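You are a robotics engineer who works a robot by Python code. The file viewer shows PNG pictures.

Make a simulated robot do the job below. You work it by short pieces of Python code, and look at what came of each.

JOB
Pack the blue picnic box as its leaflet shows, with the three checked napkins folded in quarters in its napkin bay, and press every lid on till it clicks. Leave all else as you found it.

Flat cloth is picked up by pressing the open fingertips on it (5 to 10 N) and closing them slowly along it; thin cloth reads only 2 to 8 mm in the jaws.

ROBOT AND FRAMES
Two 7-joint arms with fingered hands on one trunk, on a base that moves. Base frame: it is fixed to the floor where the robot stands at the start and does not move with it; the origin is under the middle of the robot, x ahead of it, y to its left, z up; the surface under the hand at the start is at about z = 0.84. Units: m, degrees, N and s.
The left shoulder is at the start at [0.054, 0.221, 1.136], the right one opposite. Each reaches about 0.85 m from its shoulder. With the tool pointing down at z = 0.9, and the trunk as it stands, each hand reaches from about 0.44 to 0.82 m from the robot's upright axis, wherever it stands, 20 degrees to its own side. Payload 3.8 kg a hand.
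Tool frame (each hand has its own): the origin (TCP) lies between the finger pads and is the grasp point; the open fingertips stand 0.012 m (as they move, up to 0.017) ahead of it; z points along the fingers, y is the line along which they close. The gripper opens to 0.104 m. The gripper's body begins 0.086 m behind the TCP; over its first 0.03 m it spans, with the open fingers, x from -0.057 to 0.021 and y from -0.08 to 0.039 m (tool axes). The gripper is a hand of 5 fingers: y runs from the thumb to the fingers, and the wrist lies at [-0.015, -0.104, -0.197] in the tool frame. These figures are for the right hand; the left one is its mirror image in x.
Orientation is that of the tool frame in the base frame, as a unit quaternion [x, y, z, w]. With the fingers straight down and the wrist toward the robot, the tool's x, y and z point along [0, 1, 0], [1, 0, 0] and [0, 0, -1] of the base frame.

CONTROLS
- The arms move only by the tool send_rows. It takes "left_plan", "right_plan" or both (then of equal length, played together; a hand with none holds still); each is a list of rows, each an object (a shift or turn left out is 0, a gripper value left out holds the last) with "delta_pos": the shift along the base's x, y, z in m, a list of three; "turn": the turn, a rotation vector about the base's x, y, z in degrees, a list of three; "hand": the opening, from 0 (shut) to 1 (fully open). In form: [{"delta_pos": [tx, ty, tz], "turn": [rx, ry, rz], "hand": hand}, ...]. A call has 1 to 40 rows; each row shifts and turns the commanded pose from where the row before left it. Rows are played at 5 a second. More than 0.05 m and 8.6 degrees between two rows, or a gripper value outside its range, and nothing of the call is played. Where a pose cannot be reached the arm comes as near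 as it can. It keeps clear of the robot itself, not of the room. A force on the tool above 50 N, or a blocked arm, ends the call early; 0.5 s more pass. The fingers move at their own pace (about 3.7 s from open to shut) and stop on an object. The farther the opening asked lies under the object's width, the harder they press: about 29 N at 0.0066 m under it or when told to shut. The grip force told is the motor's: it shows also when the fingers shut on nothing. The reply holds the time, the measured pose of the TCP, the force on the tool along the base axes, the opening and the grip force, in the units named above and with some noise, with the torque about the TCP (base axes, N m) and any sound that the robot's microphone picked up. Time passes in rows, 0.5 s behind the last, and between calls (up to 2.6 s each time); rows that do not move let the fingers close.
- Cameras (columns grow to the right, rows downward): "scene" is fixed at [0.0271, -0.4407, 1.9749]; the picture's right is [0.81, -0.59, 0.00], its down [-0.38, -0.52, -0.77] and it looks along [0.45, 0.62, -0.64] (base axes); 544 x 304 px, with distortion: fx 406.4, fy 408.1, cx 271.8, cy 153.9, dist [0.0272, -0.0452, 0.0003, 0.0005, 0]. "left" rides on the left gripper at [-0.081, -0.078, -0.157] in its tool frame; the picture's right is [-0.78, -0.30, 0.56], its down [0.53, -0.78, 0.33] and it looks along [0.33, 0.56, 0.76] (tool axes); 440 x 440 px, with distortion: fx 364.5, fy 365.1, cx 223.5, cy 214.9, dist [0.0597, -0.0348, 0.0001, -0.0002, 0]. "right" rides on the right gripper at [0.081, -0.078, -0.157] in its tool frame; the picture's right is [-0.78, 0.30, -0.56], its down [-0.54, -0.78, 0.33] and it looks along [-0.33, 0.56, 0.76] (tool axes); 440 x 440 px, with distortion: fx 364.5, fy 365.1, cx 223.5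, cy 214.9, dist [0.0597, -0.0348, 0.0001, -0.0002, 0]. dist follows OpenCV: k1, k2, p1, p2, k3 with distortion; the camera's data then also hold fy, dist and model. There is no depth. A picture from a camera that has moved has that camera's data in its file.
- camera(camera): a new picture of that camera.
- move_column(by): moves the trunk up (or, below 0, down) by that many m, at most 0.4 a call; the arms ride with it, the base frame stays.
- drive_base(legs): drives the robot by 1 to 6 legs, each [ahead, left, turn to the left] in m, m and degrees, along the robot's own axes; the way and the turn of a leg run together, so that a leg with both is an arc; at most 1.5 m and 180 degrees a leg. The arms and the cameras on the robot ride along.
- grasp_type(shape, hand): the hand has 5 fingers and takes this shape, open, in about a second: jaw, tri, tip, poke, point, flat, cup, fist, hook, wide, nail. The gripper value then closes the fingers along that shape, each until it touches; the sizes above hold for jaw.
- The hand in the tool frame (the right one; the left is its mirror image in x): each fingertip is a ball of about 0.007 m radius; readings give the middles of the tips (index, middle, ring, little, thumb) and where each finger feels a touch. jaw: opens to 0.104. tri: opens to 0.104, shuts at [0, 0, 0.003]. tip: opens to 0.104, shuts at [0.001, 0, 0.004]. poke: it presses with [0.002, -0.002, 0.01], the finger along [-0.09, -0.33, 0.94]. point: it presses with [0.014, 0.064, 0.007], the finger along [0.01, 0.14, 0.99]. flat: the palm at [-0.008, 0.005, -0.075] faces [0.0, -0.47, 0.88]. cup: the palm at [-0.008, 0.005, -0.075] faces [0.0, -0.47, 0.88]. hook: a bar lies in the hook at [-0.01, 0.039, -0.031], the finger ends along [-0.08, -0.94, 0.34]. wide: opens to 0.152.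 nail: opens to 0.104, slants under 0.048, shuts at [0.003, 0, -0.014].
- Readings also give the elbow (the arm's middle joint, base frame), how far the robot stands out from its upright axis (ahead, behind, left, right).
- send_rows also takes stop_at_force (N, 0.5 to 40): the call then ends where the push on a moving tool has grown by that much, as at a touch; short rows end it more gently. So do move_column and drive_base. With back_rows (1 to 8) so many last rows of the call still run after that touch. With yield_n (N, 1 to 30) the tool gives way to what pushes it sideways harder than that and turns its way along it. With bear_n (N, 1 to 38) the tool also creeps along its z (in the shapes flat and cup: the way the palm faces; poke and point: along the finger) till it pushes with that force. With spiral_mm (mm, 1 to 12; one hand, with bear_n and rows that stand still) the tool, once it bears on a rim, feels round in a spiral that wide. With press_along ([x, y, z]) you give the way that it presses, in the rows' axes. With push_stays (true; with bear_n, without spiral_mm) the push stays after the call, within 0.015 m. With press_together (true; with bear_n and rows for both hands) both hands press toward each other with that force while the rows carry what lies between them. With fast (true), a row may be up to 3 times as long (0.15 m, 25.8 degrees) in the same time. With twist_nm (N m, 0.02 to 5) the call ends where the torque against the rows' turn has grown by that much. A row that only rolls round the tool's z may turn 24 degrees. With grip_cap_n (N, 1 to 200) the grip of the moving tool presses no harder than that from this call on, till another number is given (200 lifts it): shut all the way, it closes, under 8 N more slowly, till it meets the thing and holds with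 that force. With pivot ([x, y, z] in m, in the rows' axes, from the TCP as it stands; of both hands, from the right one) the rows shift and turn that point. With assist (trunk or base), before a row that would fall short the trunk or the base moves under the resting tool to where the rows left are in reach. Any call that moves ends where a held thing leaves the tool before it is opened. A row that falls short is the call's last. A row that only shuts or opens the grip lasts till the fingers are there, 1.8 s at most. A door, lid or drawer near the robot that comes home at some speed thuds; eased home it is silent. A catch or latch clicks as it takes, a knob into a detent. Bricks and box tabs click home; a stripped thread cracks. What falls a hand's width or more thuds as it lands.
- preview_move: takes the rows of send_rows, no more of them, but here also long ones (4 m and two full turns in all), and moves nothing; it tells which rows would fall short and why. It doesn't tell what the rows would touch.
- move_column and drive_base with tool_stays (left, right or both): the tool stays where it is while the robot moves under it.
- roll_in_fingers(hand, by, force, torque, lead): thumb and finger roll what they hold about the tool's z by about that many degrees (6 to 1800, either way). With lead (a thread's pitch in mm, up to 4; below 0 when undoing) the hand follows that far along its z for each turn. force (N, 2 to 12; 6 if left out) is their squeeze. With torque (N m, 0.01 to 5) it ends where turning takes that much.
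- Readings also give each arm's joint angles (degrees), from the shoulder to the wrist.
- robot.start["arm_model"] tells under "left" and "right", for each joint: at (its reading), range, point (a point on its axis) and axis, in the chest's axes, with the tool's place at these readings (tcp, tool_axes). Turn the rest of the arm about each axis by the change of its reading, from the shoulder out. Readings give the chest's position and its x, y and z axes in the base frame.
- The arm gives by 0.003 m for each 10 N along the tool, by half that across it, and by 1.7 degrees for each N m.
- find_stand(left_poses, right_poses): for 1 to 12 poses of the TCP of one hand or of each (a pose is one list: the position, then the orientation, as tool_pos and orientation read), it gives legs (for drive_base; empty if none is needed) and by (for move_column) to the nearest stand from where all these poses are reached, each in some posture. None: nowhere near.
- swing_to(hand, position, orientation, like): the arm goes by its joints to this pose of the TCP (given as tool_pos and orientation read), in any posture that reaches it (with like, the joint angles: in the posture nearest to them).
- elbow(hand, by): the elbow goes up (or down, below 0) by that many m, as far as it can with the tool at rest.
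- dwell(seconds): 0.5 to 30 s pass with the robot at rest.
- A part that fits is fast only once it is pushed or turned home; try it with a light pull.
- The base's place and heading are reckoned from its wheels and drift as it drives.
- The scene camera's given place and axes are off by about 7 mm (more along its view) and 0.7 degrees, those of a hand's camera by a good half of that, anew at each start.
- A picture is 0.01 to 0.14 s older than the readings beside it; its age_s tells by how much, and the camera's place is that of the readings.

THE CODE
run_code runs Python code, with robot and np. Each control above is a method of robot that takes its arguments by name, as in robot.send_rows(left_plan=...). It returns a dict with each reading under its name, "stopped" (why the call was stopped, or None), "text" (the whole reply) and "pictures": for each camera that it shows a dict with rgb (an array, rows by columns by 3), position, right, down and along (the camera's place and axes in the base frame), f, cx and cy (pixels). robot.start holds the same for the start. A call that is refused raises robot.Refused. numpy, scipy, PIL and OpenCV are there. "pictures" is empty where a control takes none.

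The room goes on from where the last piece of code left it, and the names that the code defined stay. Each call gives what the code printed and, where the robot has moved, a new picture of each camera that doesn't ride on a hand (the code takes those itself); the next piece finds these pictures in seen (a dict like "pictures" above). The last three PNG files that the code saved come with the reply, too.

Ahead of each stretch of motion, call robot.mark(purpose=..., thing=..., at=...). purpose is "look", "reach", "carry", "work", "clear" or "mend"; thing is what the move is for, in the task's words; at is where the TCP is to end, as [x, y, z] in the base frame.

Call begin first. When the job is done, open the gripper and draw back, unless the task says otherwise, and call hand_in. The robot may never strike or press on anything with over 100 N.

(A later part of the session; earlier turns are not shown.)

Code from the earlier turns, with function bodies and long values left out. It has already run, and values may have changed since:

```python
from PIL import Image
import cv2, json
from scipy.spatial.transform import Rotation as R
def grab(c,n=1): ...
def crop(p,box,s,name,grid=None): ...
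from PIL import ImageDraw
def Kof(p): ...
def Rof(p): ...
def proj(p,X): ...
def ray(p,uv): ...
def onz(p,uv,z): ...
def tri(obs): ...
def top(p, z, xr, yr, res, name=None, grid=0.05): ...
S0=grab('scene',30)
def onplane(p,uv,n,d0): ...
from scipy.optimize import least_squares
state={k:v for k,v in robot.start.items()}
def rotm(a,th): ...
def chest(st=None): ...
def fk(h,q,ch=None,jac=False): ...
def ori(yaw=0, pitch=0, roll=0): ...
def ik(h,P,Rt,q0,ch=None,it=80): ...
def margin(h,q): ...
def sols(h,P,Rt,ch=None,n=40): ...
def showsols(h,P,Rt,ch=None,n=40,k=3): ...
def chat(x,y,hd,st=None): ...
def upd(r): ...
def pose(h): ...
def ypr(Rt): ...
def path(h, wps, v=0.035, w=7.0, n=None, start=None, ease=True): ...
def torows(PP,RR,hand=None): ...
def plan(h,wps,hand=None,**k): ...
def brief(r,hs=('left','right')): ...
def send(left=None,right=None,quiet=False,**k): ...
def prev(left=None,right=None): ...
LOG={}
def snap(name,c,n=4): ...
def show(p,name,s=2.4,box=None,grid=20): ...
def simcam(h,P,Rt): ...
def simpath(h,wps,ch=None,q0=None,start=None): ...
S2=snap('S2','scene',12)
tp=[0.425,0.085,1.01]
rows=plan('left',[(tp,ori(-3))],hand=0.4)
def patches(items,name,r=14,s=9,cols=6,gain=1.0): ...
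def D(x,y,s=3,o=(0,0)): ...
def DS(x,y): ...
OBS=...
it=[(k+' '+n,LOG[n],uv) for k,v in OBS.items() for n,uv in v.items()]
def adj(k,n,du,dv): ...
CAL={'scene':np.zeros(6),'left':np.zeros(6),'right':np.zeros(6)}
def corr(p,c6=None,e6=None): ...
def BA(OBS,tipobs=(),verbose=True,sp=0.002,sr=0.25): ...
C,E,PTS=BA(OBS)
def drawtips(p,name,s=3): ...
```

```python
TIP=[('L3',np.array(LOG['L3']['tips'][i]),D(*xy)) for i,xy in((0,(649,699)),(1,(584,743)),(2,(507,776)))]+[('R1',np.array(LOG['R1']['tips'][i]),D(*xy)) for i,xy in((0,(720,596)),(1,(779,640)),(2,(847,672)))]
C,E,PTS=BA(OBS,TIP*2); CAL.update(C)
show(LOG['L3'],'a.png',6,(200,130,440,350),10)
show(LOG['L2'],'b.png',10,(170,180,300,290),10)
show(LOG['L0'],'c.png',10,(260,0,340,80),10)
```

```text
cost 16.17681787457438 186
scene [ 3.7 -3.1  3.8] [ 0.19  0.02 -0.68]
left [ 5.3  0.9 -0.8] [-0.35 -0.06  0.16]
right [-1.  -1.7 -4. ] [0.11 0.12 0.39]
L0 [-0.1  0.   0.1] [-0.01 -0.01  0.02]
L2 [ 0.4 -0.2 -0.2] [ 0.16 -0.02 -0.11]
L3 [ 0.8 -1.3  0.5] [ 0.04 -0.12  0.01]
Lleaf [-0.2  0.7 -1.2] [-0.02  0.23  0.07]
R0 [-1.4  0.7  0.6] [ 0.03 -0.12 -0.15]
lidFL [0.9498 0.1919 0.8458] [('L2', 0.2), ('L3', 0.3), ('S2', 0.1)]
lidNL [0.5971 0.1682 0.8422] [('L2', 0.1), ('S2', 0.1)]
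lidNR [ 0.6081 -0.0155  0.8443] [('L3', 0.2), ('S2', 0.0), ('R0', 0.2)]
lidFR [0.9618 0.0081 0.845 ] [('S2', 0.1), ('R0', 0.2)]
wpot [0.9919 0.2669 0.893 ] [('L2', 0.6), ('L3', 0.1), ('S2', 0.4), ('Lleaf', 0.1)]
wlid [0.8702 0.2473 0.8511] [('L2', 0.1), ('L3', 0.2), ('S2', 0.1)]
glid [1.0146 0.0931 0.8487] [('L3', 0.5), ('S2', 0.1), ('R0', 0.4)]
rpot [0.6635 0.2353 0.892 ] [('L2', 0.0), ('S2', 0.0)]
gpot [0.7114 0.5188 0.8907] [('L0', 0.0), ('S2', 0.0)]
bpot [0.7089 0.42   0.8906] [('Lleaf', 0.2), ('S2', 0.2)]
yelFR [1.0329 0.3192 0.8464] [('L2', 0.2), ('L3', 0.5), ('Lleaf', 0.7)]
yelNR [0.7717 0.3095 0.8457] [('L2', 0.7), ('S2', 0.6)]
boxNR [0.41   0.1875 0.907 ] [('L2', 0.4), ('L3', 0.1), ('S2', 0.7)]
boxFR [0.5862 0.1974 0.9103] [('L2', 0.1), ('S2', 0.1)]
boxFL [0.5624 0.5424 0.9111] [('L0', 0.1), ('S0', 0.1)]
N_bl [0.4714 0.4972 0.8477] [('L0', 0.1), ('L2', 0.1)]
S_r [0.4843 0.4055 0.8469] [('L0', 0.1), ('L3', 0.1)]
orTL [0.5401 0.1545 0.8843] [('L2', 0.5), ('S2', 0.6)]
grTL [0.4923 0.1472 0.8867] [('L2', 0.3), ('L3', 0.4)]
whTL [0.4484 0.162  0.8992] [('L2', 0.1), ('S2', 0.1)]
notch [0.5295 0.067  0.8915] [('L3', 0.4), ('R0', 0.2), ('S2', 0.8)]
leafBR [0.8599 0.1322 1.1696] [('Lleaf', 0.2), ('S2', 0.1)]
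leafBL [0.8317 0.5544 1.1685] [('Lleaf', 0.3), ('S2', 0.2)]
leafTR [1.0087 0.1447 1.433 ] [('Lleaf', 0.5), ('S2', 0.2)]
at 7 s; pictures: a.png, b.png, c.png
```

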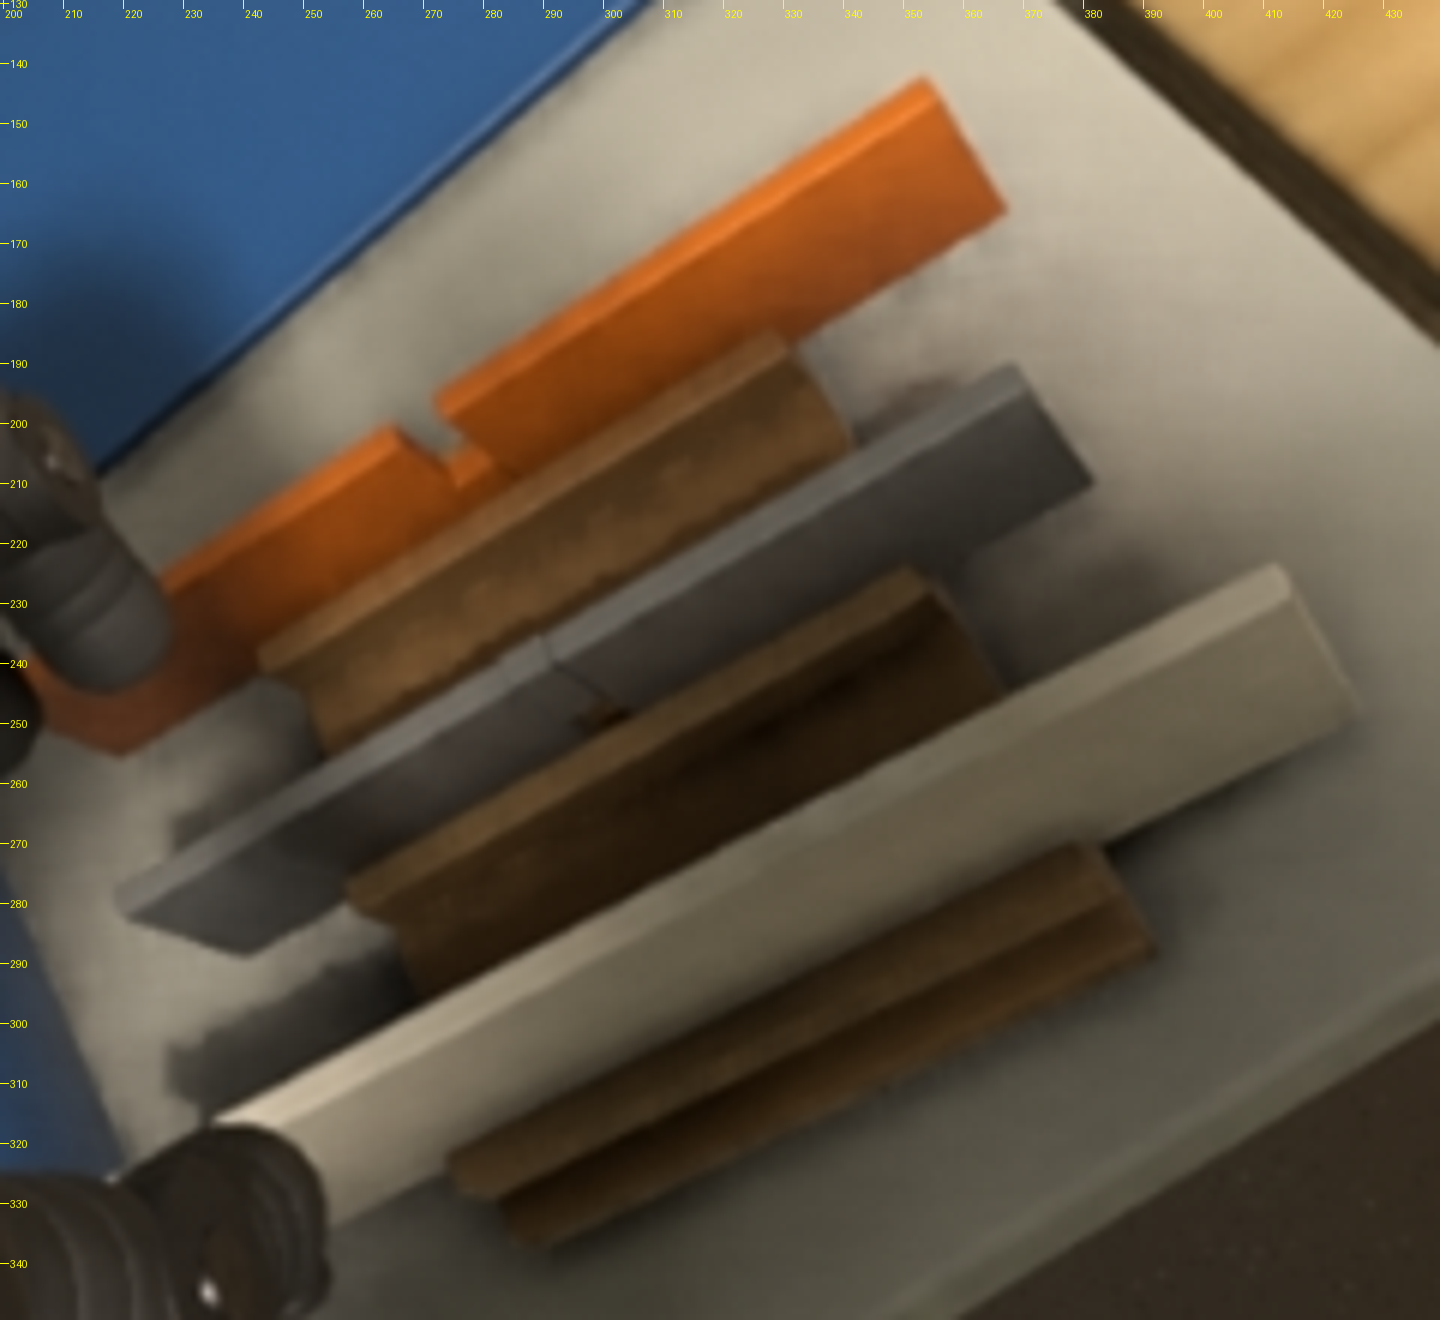

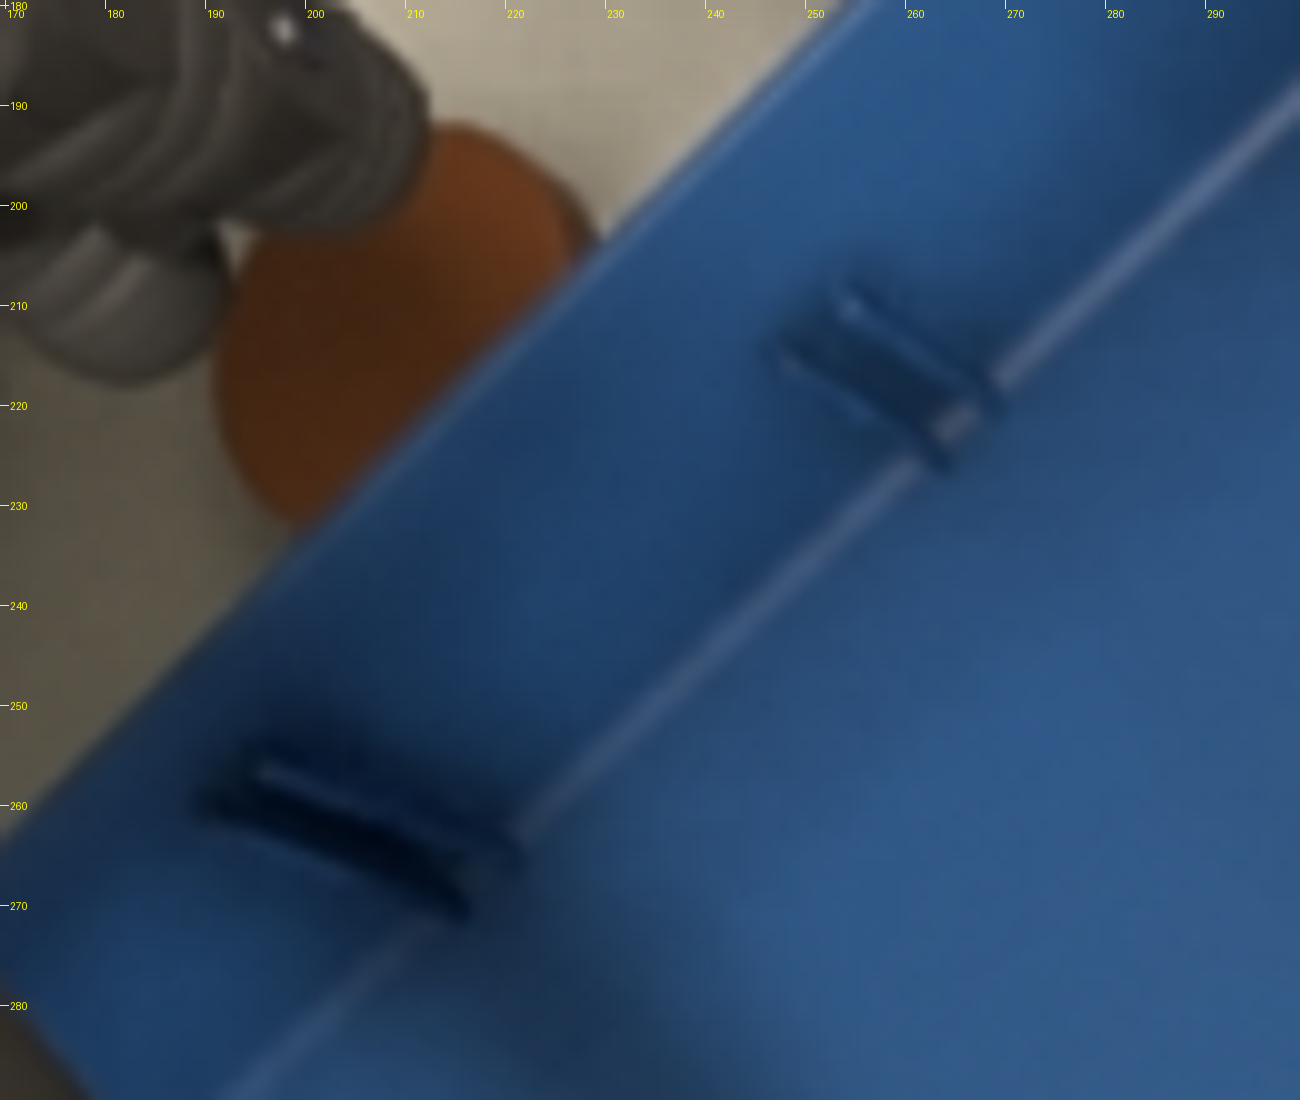

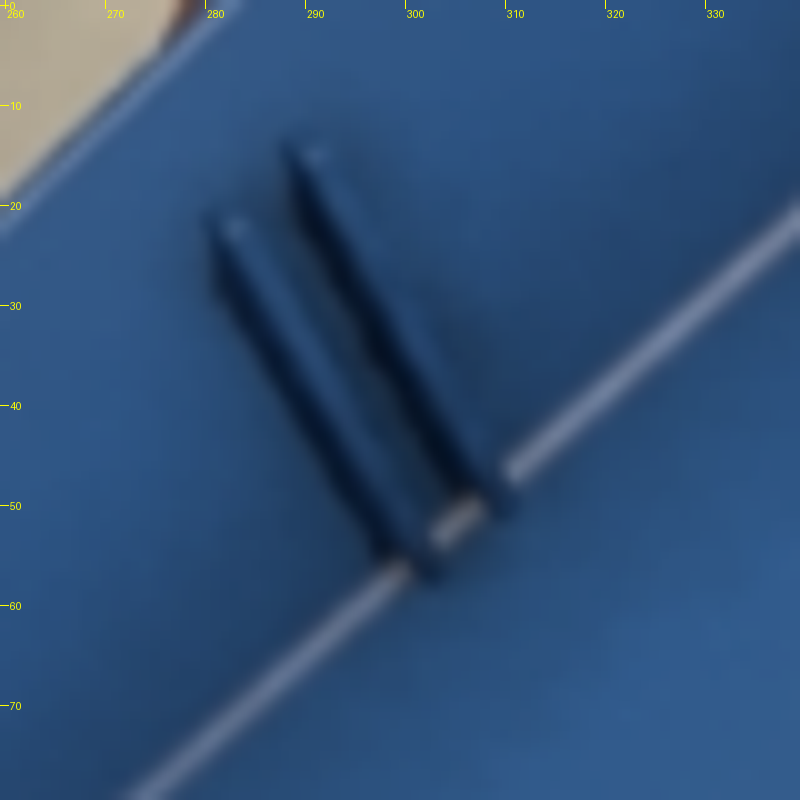

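```python
V={n:corr(LOG[n],None,E.get(n)) for n in ['L0','L2','L3','R0','S2','S0']}
def D3(x,y): return D(x,y,6,(200,130))
print('tall slot bottom',tri([(V['L0'],(305,51.7)),(V['L2'],(217,266))]))
print('tall rib1 top',tri([(V['L0'],(283,22)),(V['L2'],(190.5,261.5))]),'rib2',tri([(V['L0'],(291,15)),(V['L2'],(196,256.5))]))
print('seam',onz(V['L2'],[(217,266),(264.7,221.7),D(939,535)],0.845),onz(V['L0'],[(305,51.7),D(365,322,2),D(722,4,2)],0.845))
print('ribs floor',onz(V['L0'],[(300.3,56),(302.6,54),(307.2,50),(310,47.5)],0.845),onz(V['L2'],[(260.7,225),(263,223),(266.7,220),(269,217.8)],0.845))
for z in (0.885,0.888):
  print('orange top',onz(V['L3'],[D3(931,86),D3(415,420)],z),onz(V['L2'],[OBS['orTL']['L2']],z))
  print('grey top',onz(V['L3'],[D3(1019,373),D3(545,648),D3(117,901)],z),onz(V['L2'],[OBS['grTL']['L2']],z))
print('white top',onz(V['L3'],[D3(1284,579),D3(740,868),D3(260,1112)],0.900),onz(V['L2'],[OBS['whTL']['L2']],0.9))
def vert(p,uvtop,uvbot,ztop):
    T=onz(p,[uvtop],ztop)[0]; zs=np.linspace(0.8,0.95,301); e=np.linalg.norm(proj(p,np.c_[np.full(301,T[0]),np.full(301,T[1]),zs])-uvbot,axis=1); return T,zs[e.argmin()],e.min()
print('white bottom',vert(V['L3'],D3(1291,594),D3(1362,716),0.9))
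print('grey bottom',vert(V['L3'],D3(1024,384),D3(1096,482),0.887),vert(V['L3'],D3(121,914),D3(244,958),0.887))
print('orange bottom',vert(V['L3'],D3(937,97),D3(1008,210),0.887))
print('rack rail',vert(V['L3'],D3(349,900),D3(398,925),0.865),vert(V['L3'],D3(500,1200),D3(520,1232),0.85))
def boxframe(B): 
    a=np.radians(B['yaw']); return np.array([np.cos(a),np.sin(a),0]),np.array([-np.sin(a),np.cos(a),0])
def bp(B,u,v,z):
    ex,ey=boxframe(B); return np.array([B['c'][0],B['c'][1],z])+u*ex+v*ey
def boxlines(B):
    Ls=[]
    for (w,l,z) in ((B['W']/2,B['L']/2,B['zr']),(B['W']/2-B['t'],B['L']/2-B['t'],B['zr']),(B['W']/2-B['t'],B['L']/2-B['t'],B['zf']),(B['W']/2,B['L']/2,B['z0'])):
        c=[bp(B,a*w,b*l,z) for a,b in((1,1),(1,-1),(-1,-1),(-1,1))]
        Ls+=[(c[i],c[(i+1)%4]) for i in range(4)]
    return Ls
def overlay(p,lines,name,s=3,box=None,col='yellow',pts=()):
    box=box or (0,0,p['rgb'].shape[1],p['rgb'].shape[0])
    im=Image.fromarray(p['rgb']).crop(box); im=im.resize((int(im.width*s),int(im.height*s)),Image.BICUBIC); d=ImageDraw.Draw(im,'RGBA')
    for l in lines:
        a,b=l[:2]; uv=(proj(p,np.linspace(a,b,12))+.5-box[:2])*s
        if uv.min()>-5000: d.line([tuple(x) for x in uv],fill=l[2] if len(l)>2 else (255,255,0,150))
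    for X in pts:
        u,v=(proj(p,X)[0]+.5-box[:2])*s; d.ellipse([u-3,v-3,u+3,v+3],outline='lime')
    im.save(name)
BOX=dict(c=[0.4865,0.365],yaw=3.8,W=0.184,L=0.354,t=0.004,zr=0.909,zf=0.845,z0=0.84)
overlay(V['L2'],boxlines(BOX),'a.png');overlay(V['L0'],boxlines(BOX),'b.png');overlay(V['L3'],boxlines(BOX),'c.png')
```

```text
tall slot bottom (array([0.5758, 0.3584, 0.8489]), [0.0005, 0.0005])
tall rib1 top (array([0.5715, 0.3626, 0.8982]), [0.0006, 0.0006]) rib2 (array([0.5715, 0.3536, 0.8983]), [0.0006, 0.0006])
seam [[0.5777 0.3597 0.845 ]
 [0.5821 0.2785 0.845 ]
 [0.5858 0.2041 0.845 ]] [[0.5808 0.3583 0.845 ]
 [0.5673 0.542  0.845 ]
 [0.5868 0.2901 0.845 ]]
ribs floor [[0.5802 0.3645 0.845 ]
 [0.5804 0.3615 0.845 ]
 [0.5807 0.3556 0.845 ]
 [0.581  0.352  0.845 ]] [[0.5822 0.2848 0.845 ]
 [0.5822 0.2811 0.845 ]
 [0.5821 0.2753 0.845 ]
 [0.5824 0.2716 0.845 ]]
orange top [[ 0.5274 -0.0192  0.885 ]
 [ 0.5339  0.0691  0.885 ]] [[0.5403 0.1546 0.885 ]]
grey top [[ 0.4824 -0.0047  0.885 ]
 [ 0.4881  0.0688  0.885 ]
 [ 0.4938  0.1487  0.885 ]] [[0.4934 0.1468 0.885 ]]
orange top [[ 0.5254 -0.019   0.888 ]
 [ 0.5318  0.0684  0.888 ]] [[0.5385 0.155  0.888 ]]
grey top [[ 0.4809 -0.0047  0.888 ]
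 [ 0.4865  0.0681  0.888 ]
 [ 0.4922  0.1471  0.888 ]] [[0.4921 0.1473 0.888 ]]
white top [[ 0.4351 -0.0126  0.9   ]
 [ 0.4396  0.0574  0.9   ]
 [ 0.4462  0.1319  0.9   ]] [[0.4481 0.1621 0.9   ]]
white bottom (array([ 0.4333, -0.0122,  0.9   ]), np.float64(0.847), np.float64(0.21331705983431473))
grey bottom (array([ 0.4797, -0.0043,  0.887 ]), np.float64(0.8485), np.float64(0.47066360353474884)) (array([0.4904, 0.1478, 0.887 ]), np.float64(0.8505), np.float64(0.3526441546456233))
orange bottom (array([ 0.524 , -0.0187,  0.887 ]), np.float64(0.85), np.float64(0.2650579415140724))
rack rail (array([0.4815, 0.1207, 0.865 ]), np.float64(0.848), np.float64(0.7755361683361858)) (array([0.4346, 0.1244, 0.85  ]), np.float64(0.841), np.float64(4.443776276924261))
at 7 s; pictures: a.png, b.png, c.png
```

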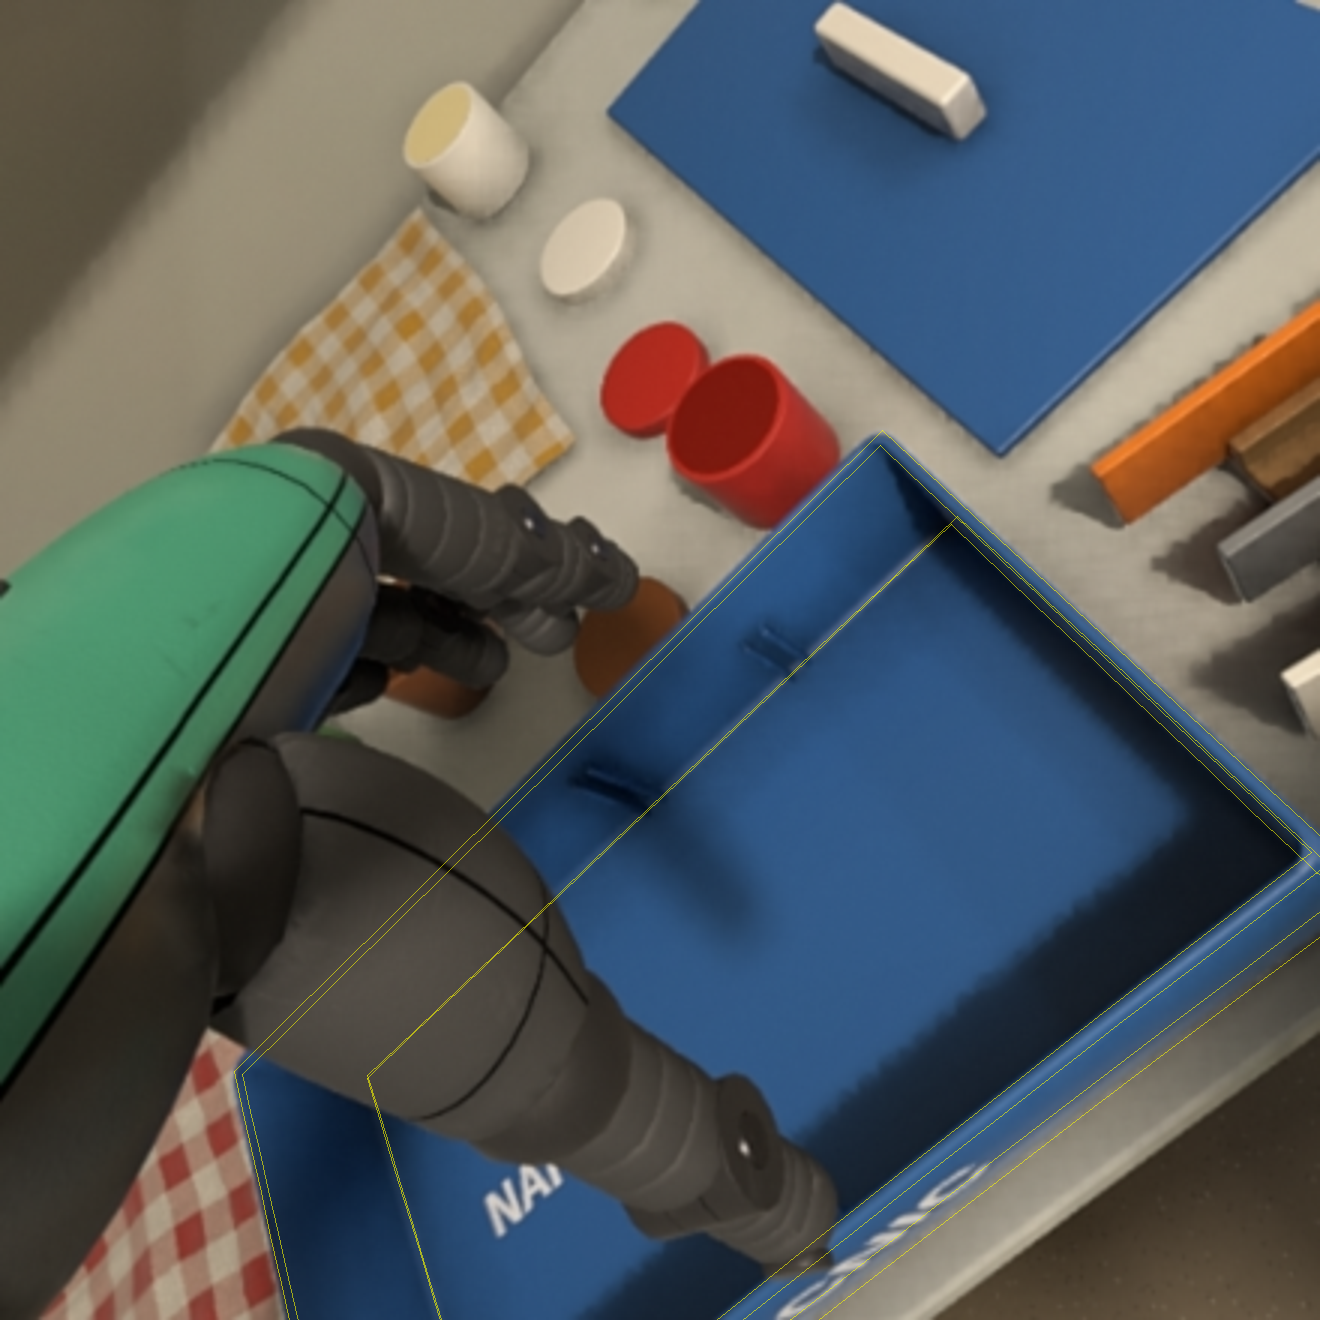

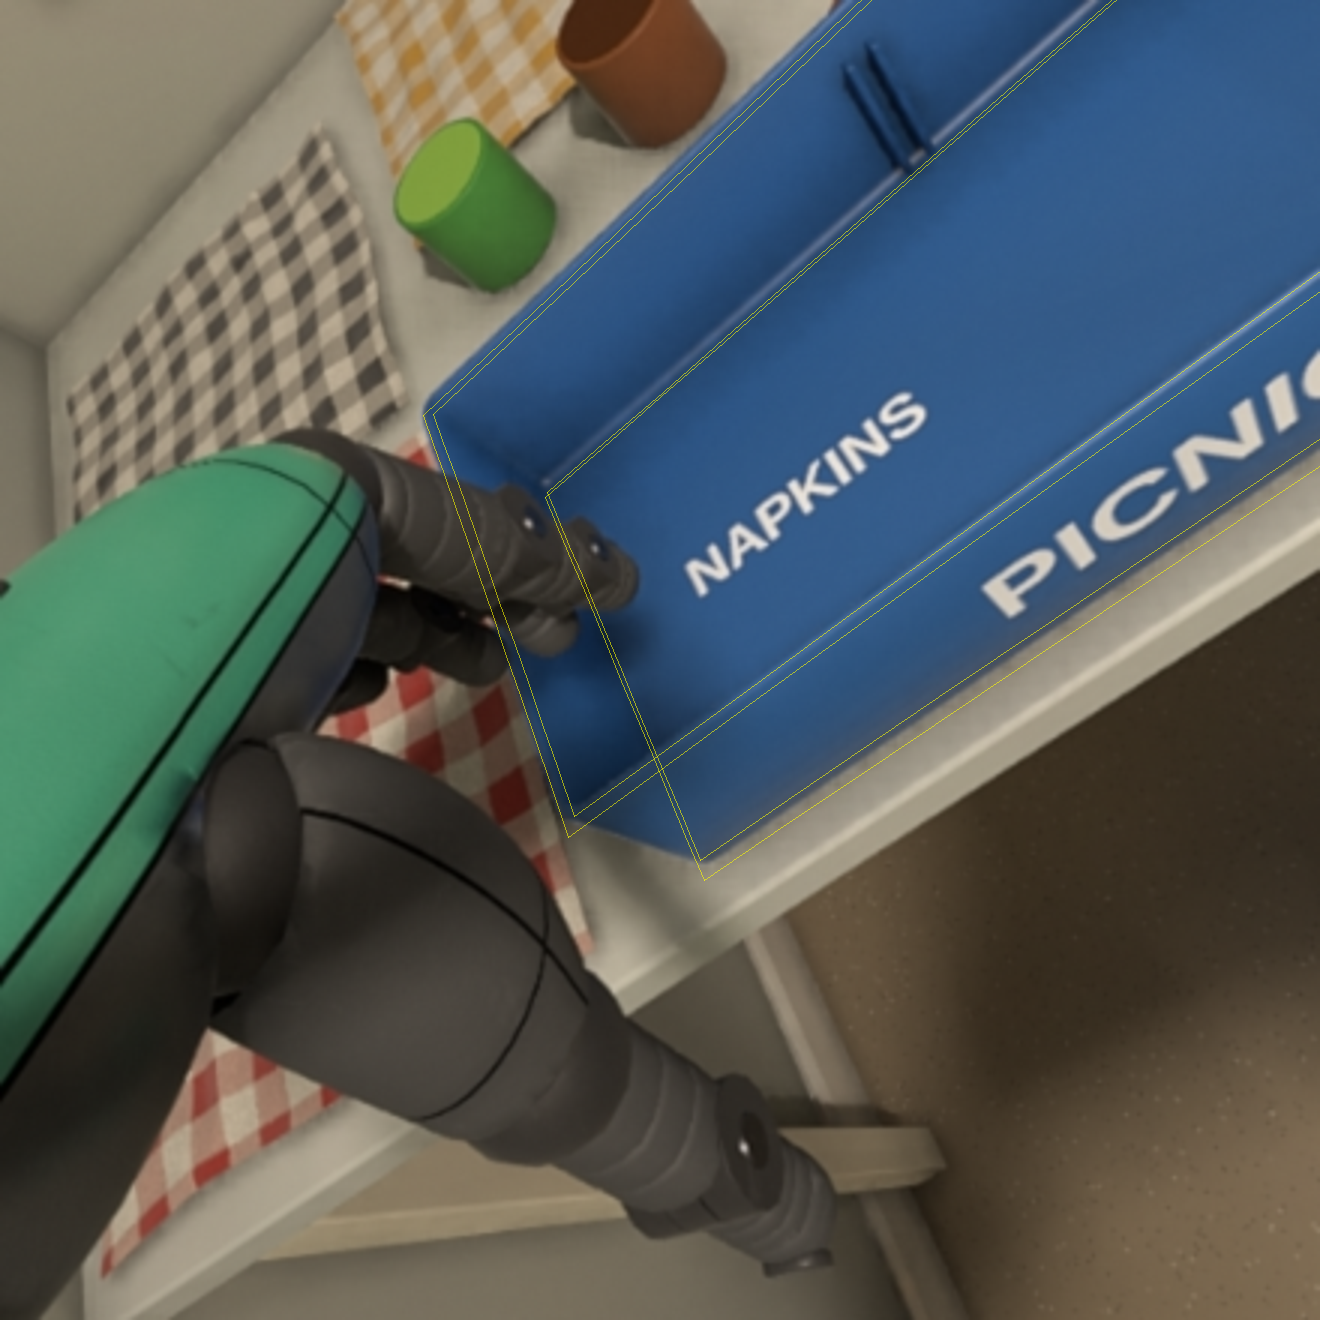

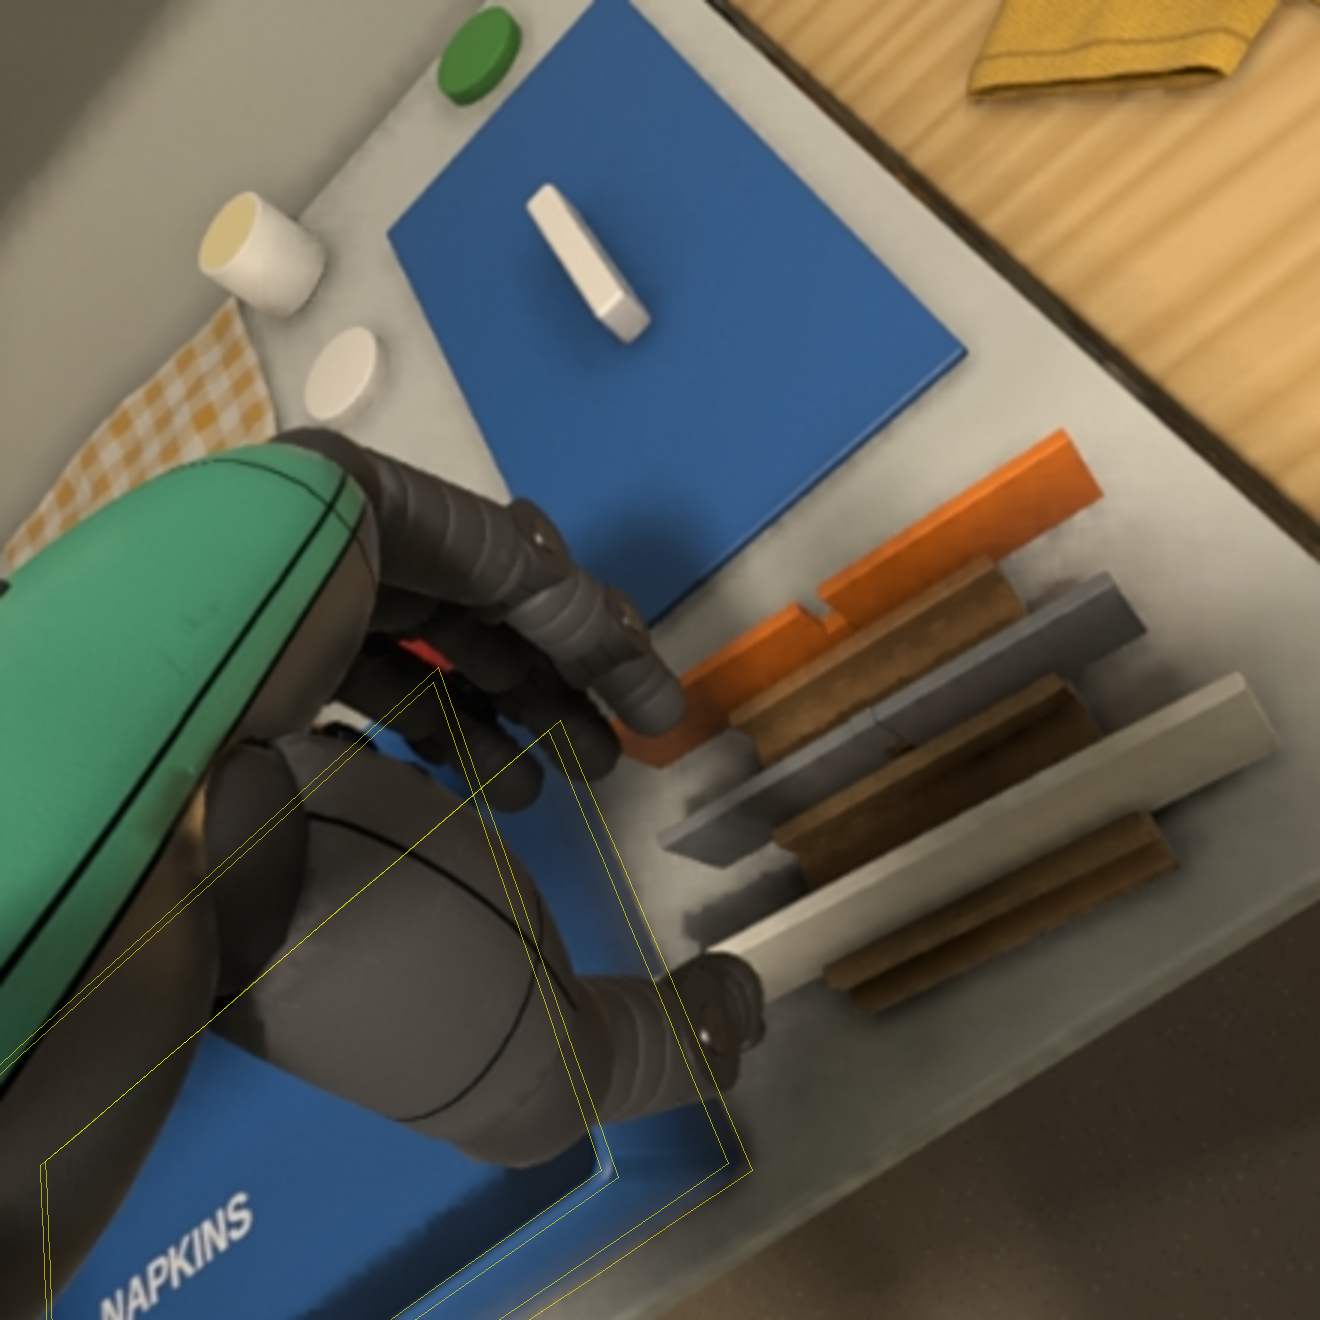

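```python
tp=[0.4407,0.0760,0.887]
robot.mark(purpose='reach',thing='white divider',at=tp)
rows=plan('left',[([0.4407,0.076,0.94],ori(-4.3)),(tp,None)],hand=0.28,v=0.025)
send(left=rows)
p=snap('L4','left',6); show(p,'a.png',3)
print(state['left_fingertips'])
q=corr(p)
Lw=[(np.array([0.4343,-0.0113,z]),np.array([0.4473,0.1634,z])) for z in (0.8995,0.847)]
overlay(q,Lw,'a.png')
```

```text
left [0.4412 0.0757 0.8875] ypr [-4.6 -0.1 -0.3] F [0.0, 0.2, -0.2] open 0.0284 grip 0.1 q [-51. 142.  51. 131.  54. -60. 100.] elb [0.275, 0.3821, 1.243]
  t 9.4 stopped None ["left joints allow a turn about the tool's z of: [40.0, -20.0]"]
[[-0.0057, 0.0225, 0.0038], [0.0109, 0.0218, 0.0041], [0.0267, 0.0221, 0.0002], [0.0419, 0.024, -0.0118], [-0.0006, -0.0216, 0.0025]]
at 9 s; pictures: scene, a.png
```

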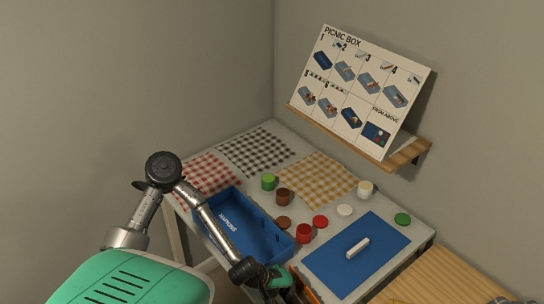

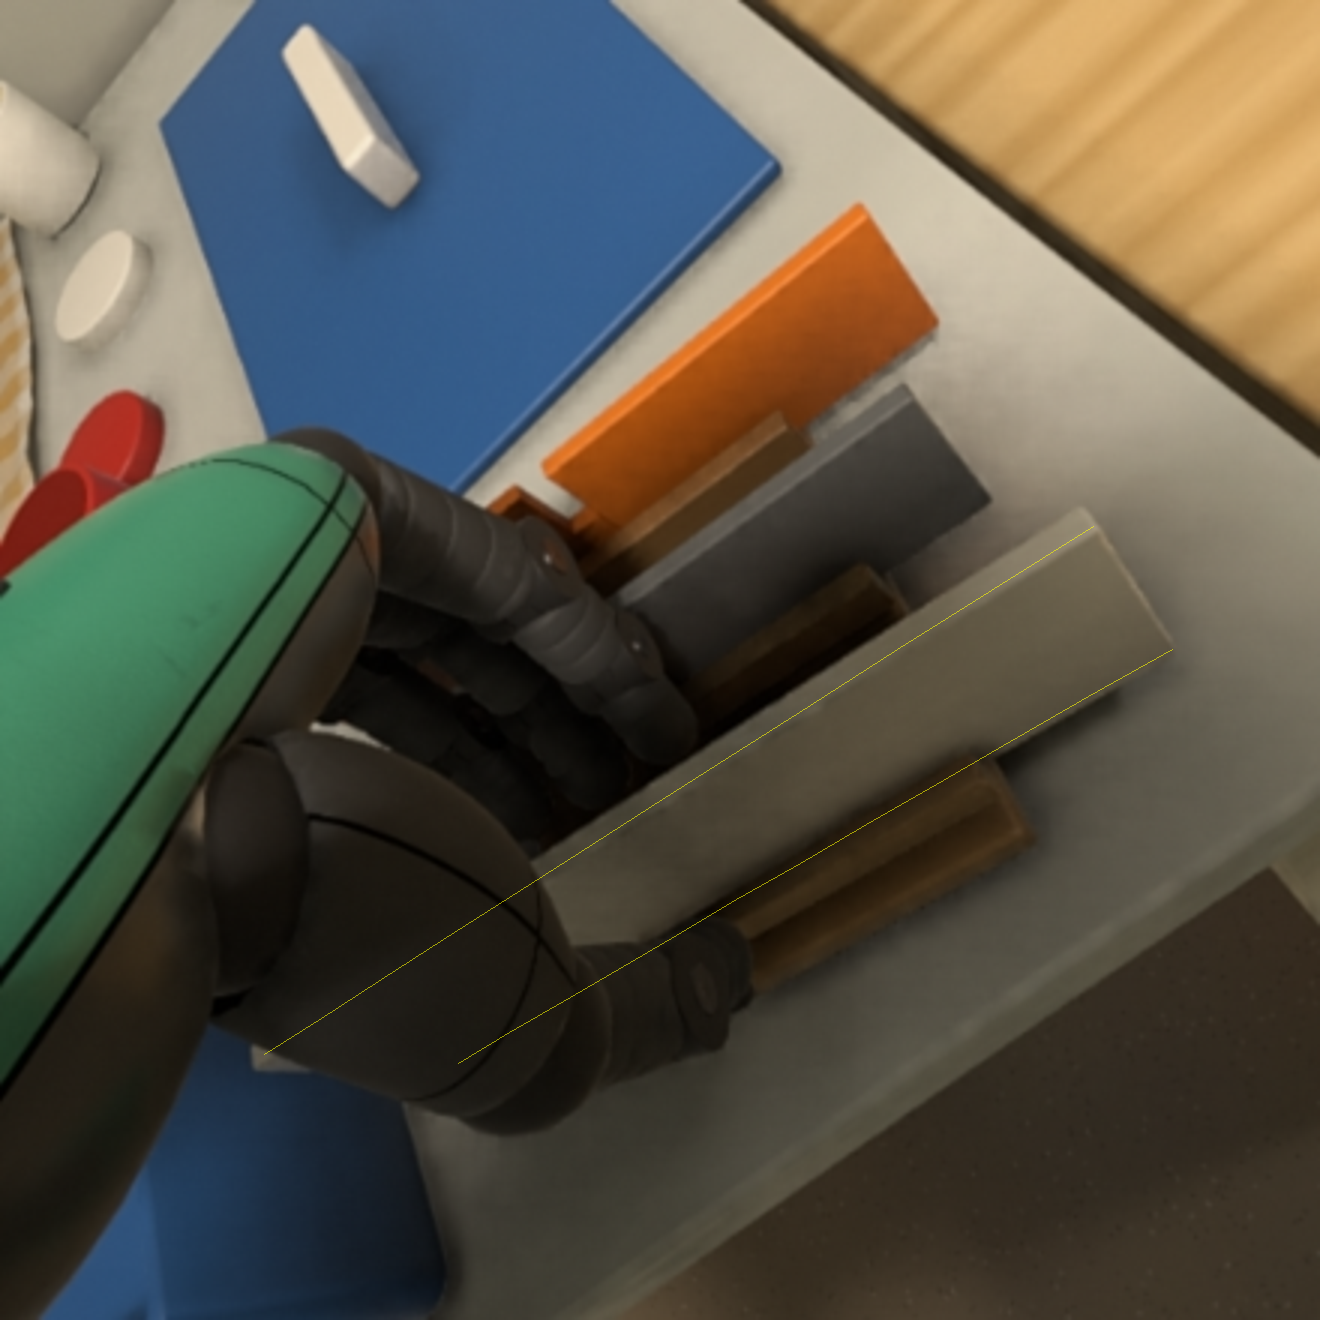

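```python
robot.mark(purpose='reach',thing='white divider',at=tp)
send(left=[{'hand':0.0}],grip_cap_n=15)
p=snap('L5','left',4)
print(state['left_fingertips'])
robot.mark(purpose='carry',thing='white divider',at=[0.4407,0.076,0.95])
send(left=plan('left',[([0.4412,0.0757,0.945],ori(-4.3))],v=0.02))
p=snap('L6','left',6); overlay(corr(LOG['L5']),Lw,'a.png'); show(p,'b.png',3)
print(state['left_fingertips'])
```

```text
left [0.4407 0.0766 0.8868] ypr [-4.6 -0.1 -0.3] F [0.2, 0.2, -0.3] open 0.0 grip 15.1 q [-51. 142.  51. 131.  54. -60. 100.] elb [0.274, 0.3832, 1.243]
  t 11.2 stopped None ['left_mean force: [0.06, 0.08, -0.04]', 'left_touch: [[-0.0079, 0.0032, 0.0044], [0.0101, 0.0003, 0.0041], [0.027, -0.0024, 0.0012], -, [0.0007, -0.0022, 0.0029]]', 'right_mean force: [-0.34, 0.33, 0.03]', "left joints allow a turn about the tool's z of: [40.0, -20.0]"]
[[-0.0075, 0.0074, 0.0039], [0.0113, 0.0052, 0.004], [0.028, 0.0026, 0.0003], [0.0412, 0.0032, -0.0123], [-0.0011, -0.0078, 0.0027]]
left [0.4411 0.0755 0.9458] ypr [-4.1 -0.3  0.3] F [-0.4, 0.0, -0.7] open 0.0 grip 15.0 q [-44. 140.  56. 131.  66. -63.  93.] elb [0.2539, 0.3899, 1.2669]
  t 12.5 stopped None ['left_touch: [[-0.0062, 0.0045, 0.0034], [0.009, 0.0003, 0.0034], [0.0262, -0.0037, -0.0006], -, [-0.0001, -0.0022, 0.0036]]', "left joints allow a turn about the tool's z of: [140.0, -30.0]"]
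[[-0.005, 0.0076, 0.0043], [0.0113, 0.0052, 0.004], [0.027, 0.0023, 0.0002], [0.0417, 0.0017, -0.0118], [-0.0011, -0.0078, 0.0027]]
at 13 s; pictures: scene, a.png, b.png
```

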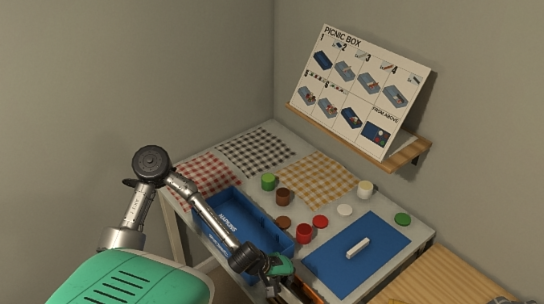

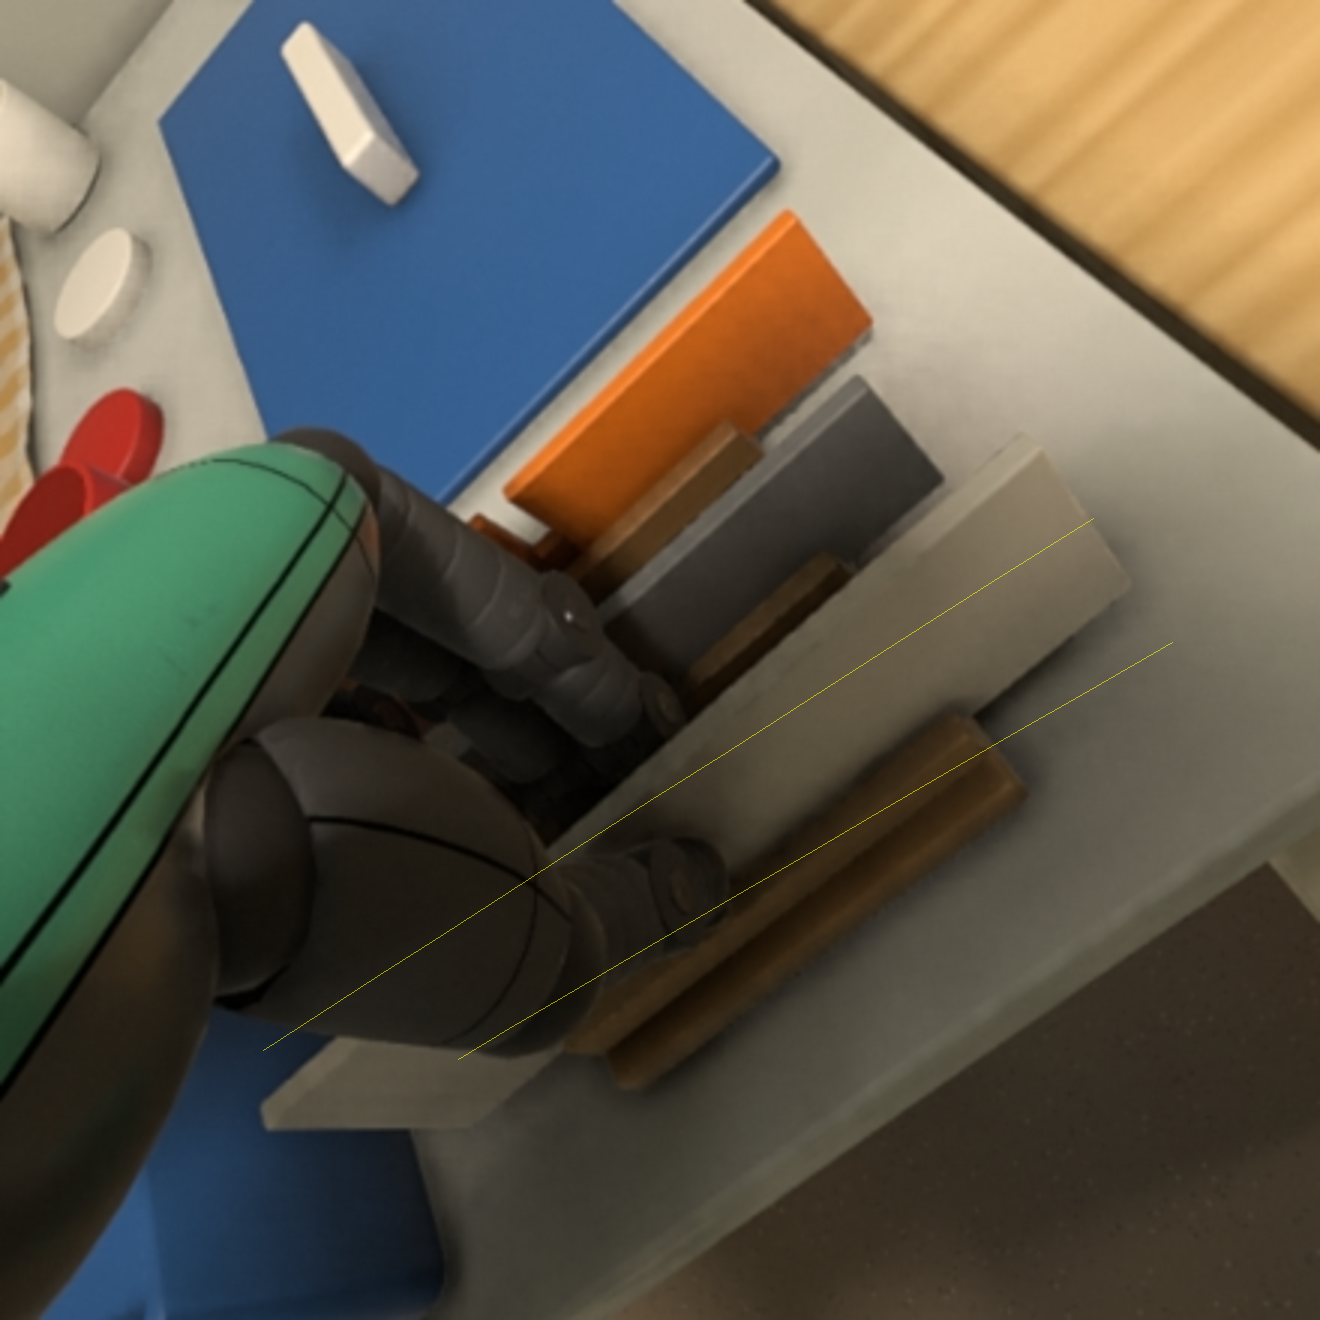

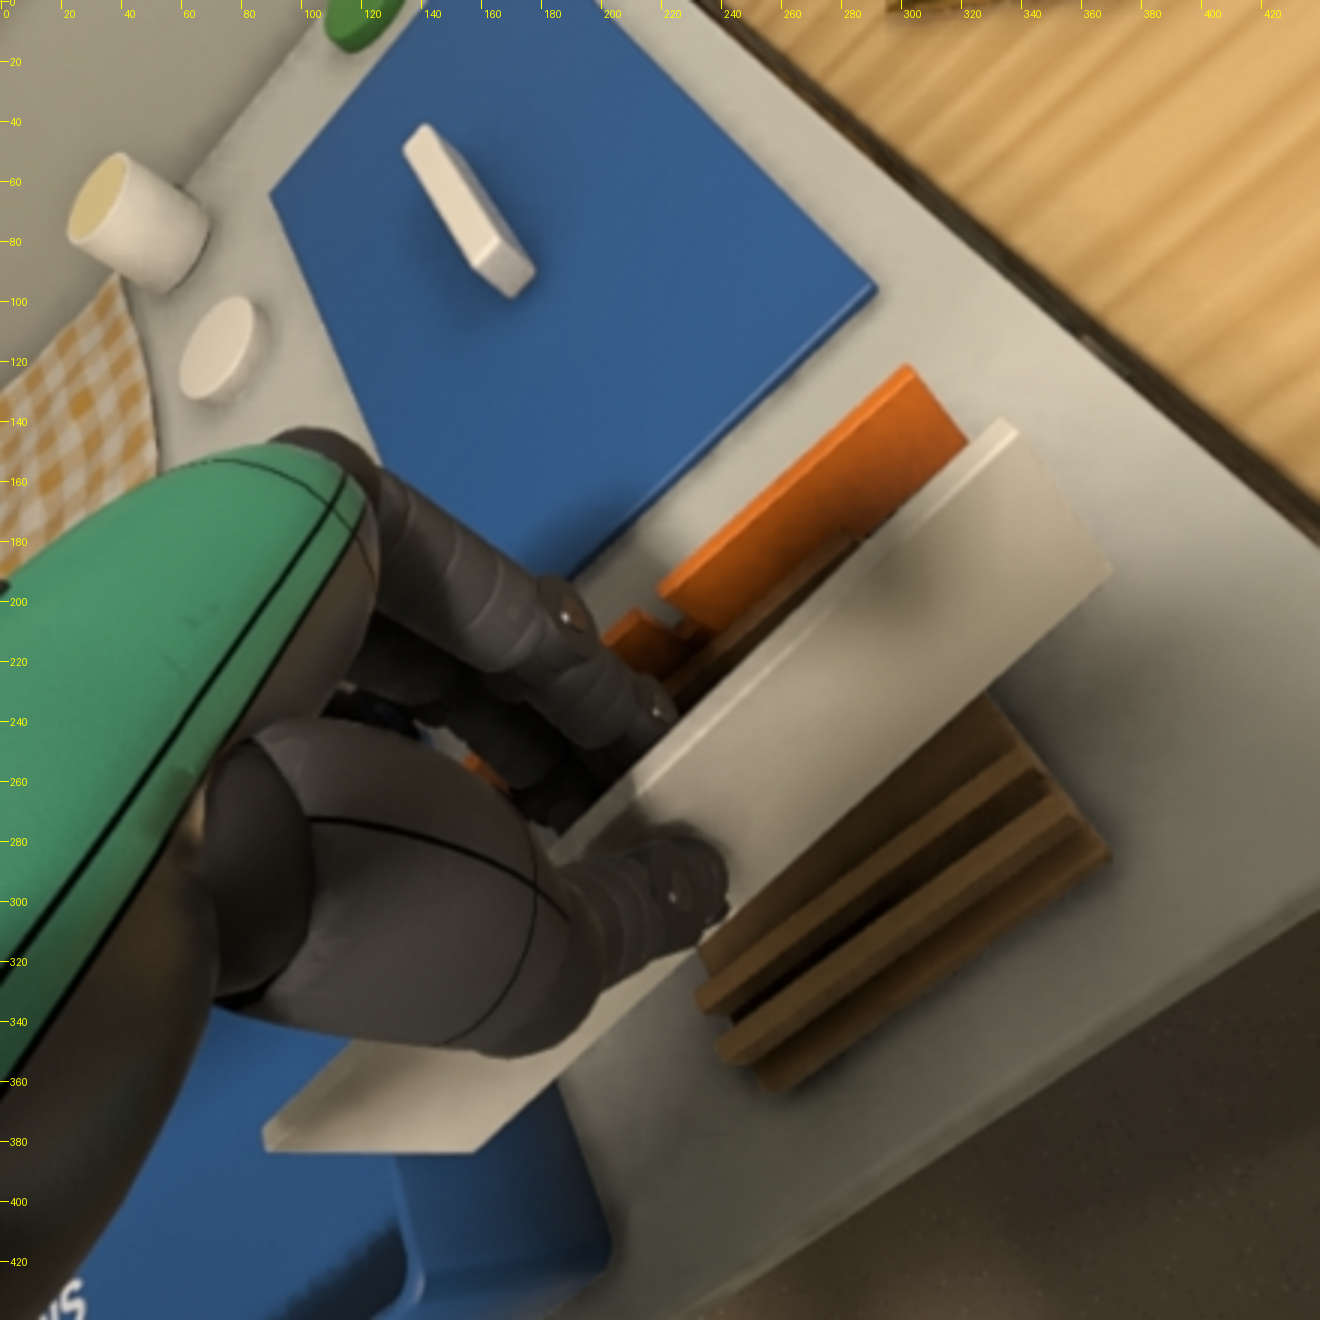

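```python
it=[('L6 '+k,LOG['L6'],D(*xy)) for k,xy in dict(TRf=(1003,416),TRn=(1020,431),BRn=(1114,569),TLf=(260,1130),TLn=(265,1151),BLn=(474,1153)).items()]
it+=[('L4 '+k,LOG['L4'],D(*xy)) for k,xy in dict(TRf=(1085,507),TRn=(1098,525),BRn=(1177,655),TLn=(253,1069),lidNR=(779,166),lidFL=(160,124)).items()]
it+=[('L3 '+k,LOG['L3'],uv) for k,uv in dict(TRf=D3(1277,563),TRn=D3(1291,594),BRn=D3(1362,716)).items()]
it+=[('L2 '+k,LOG['L2'],uv) for k,uv in dict(TLf=(426.3,224.3),TLn=(430.7,228.8)).items()]
patches(it,'a.png')
```

```text
at 13 s; pictures: a.png
```

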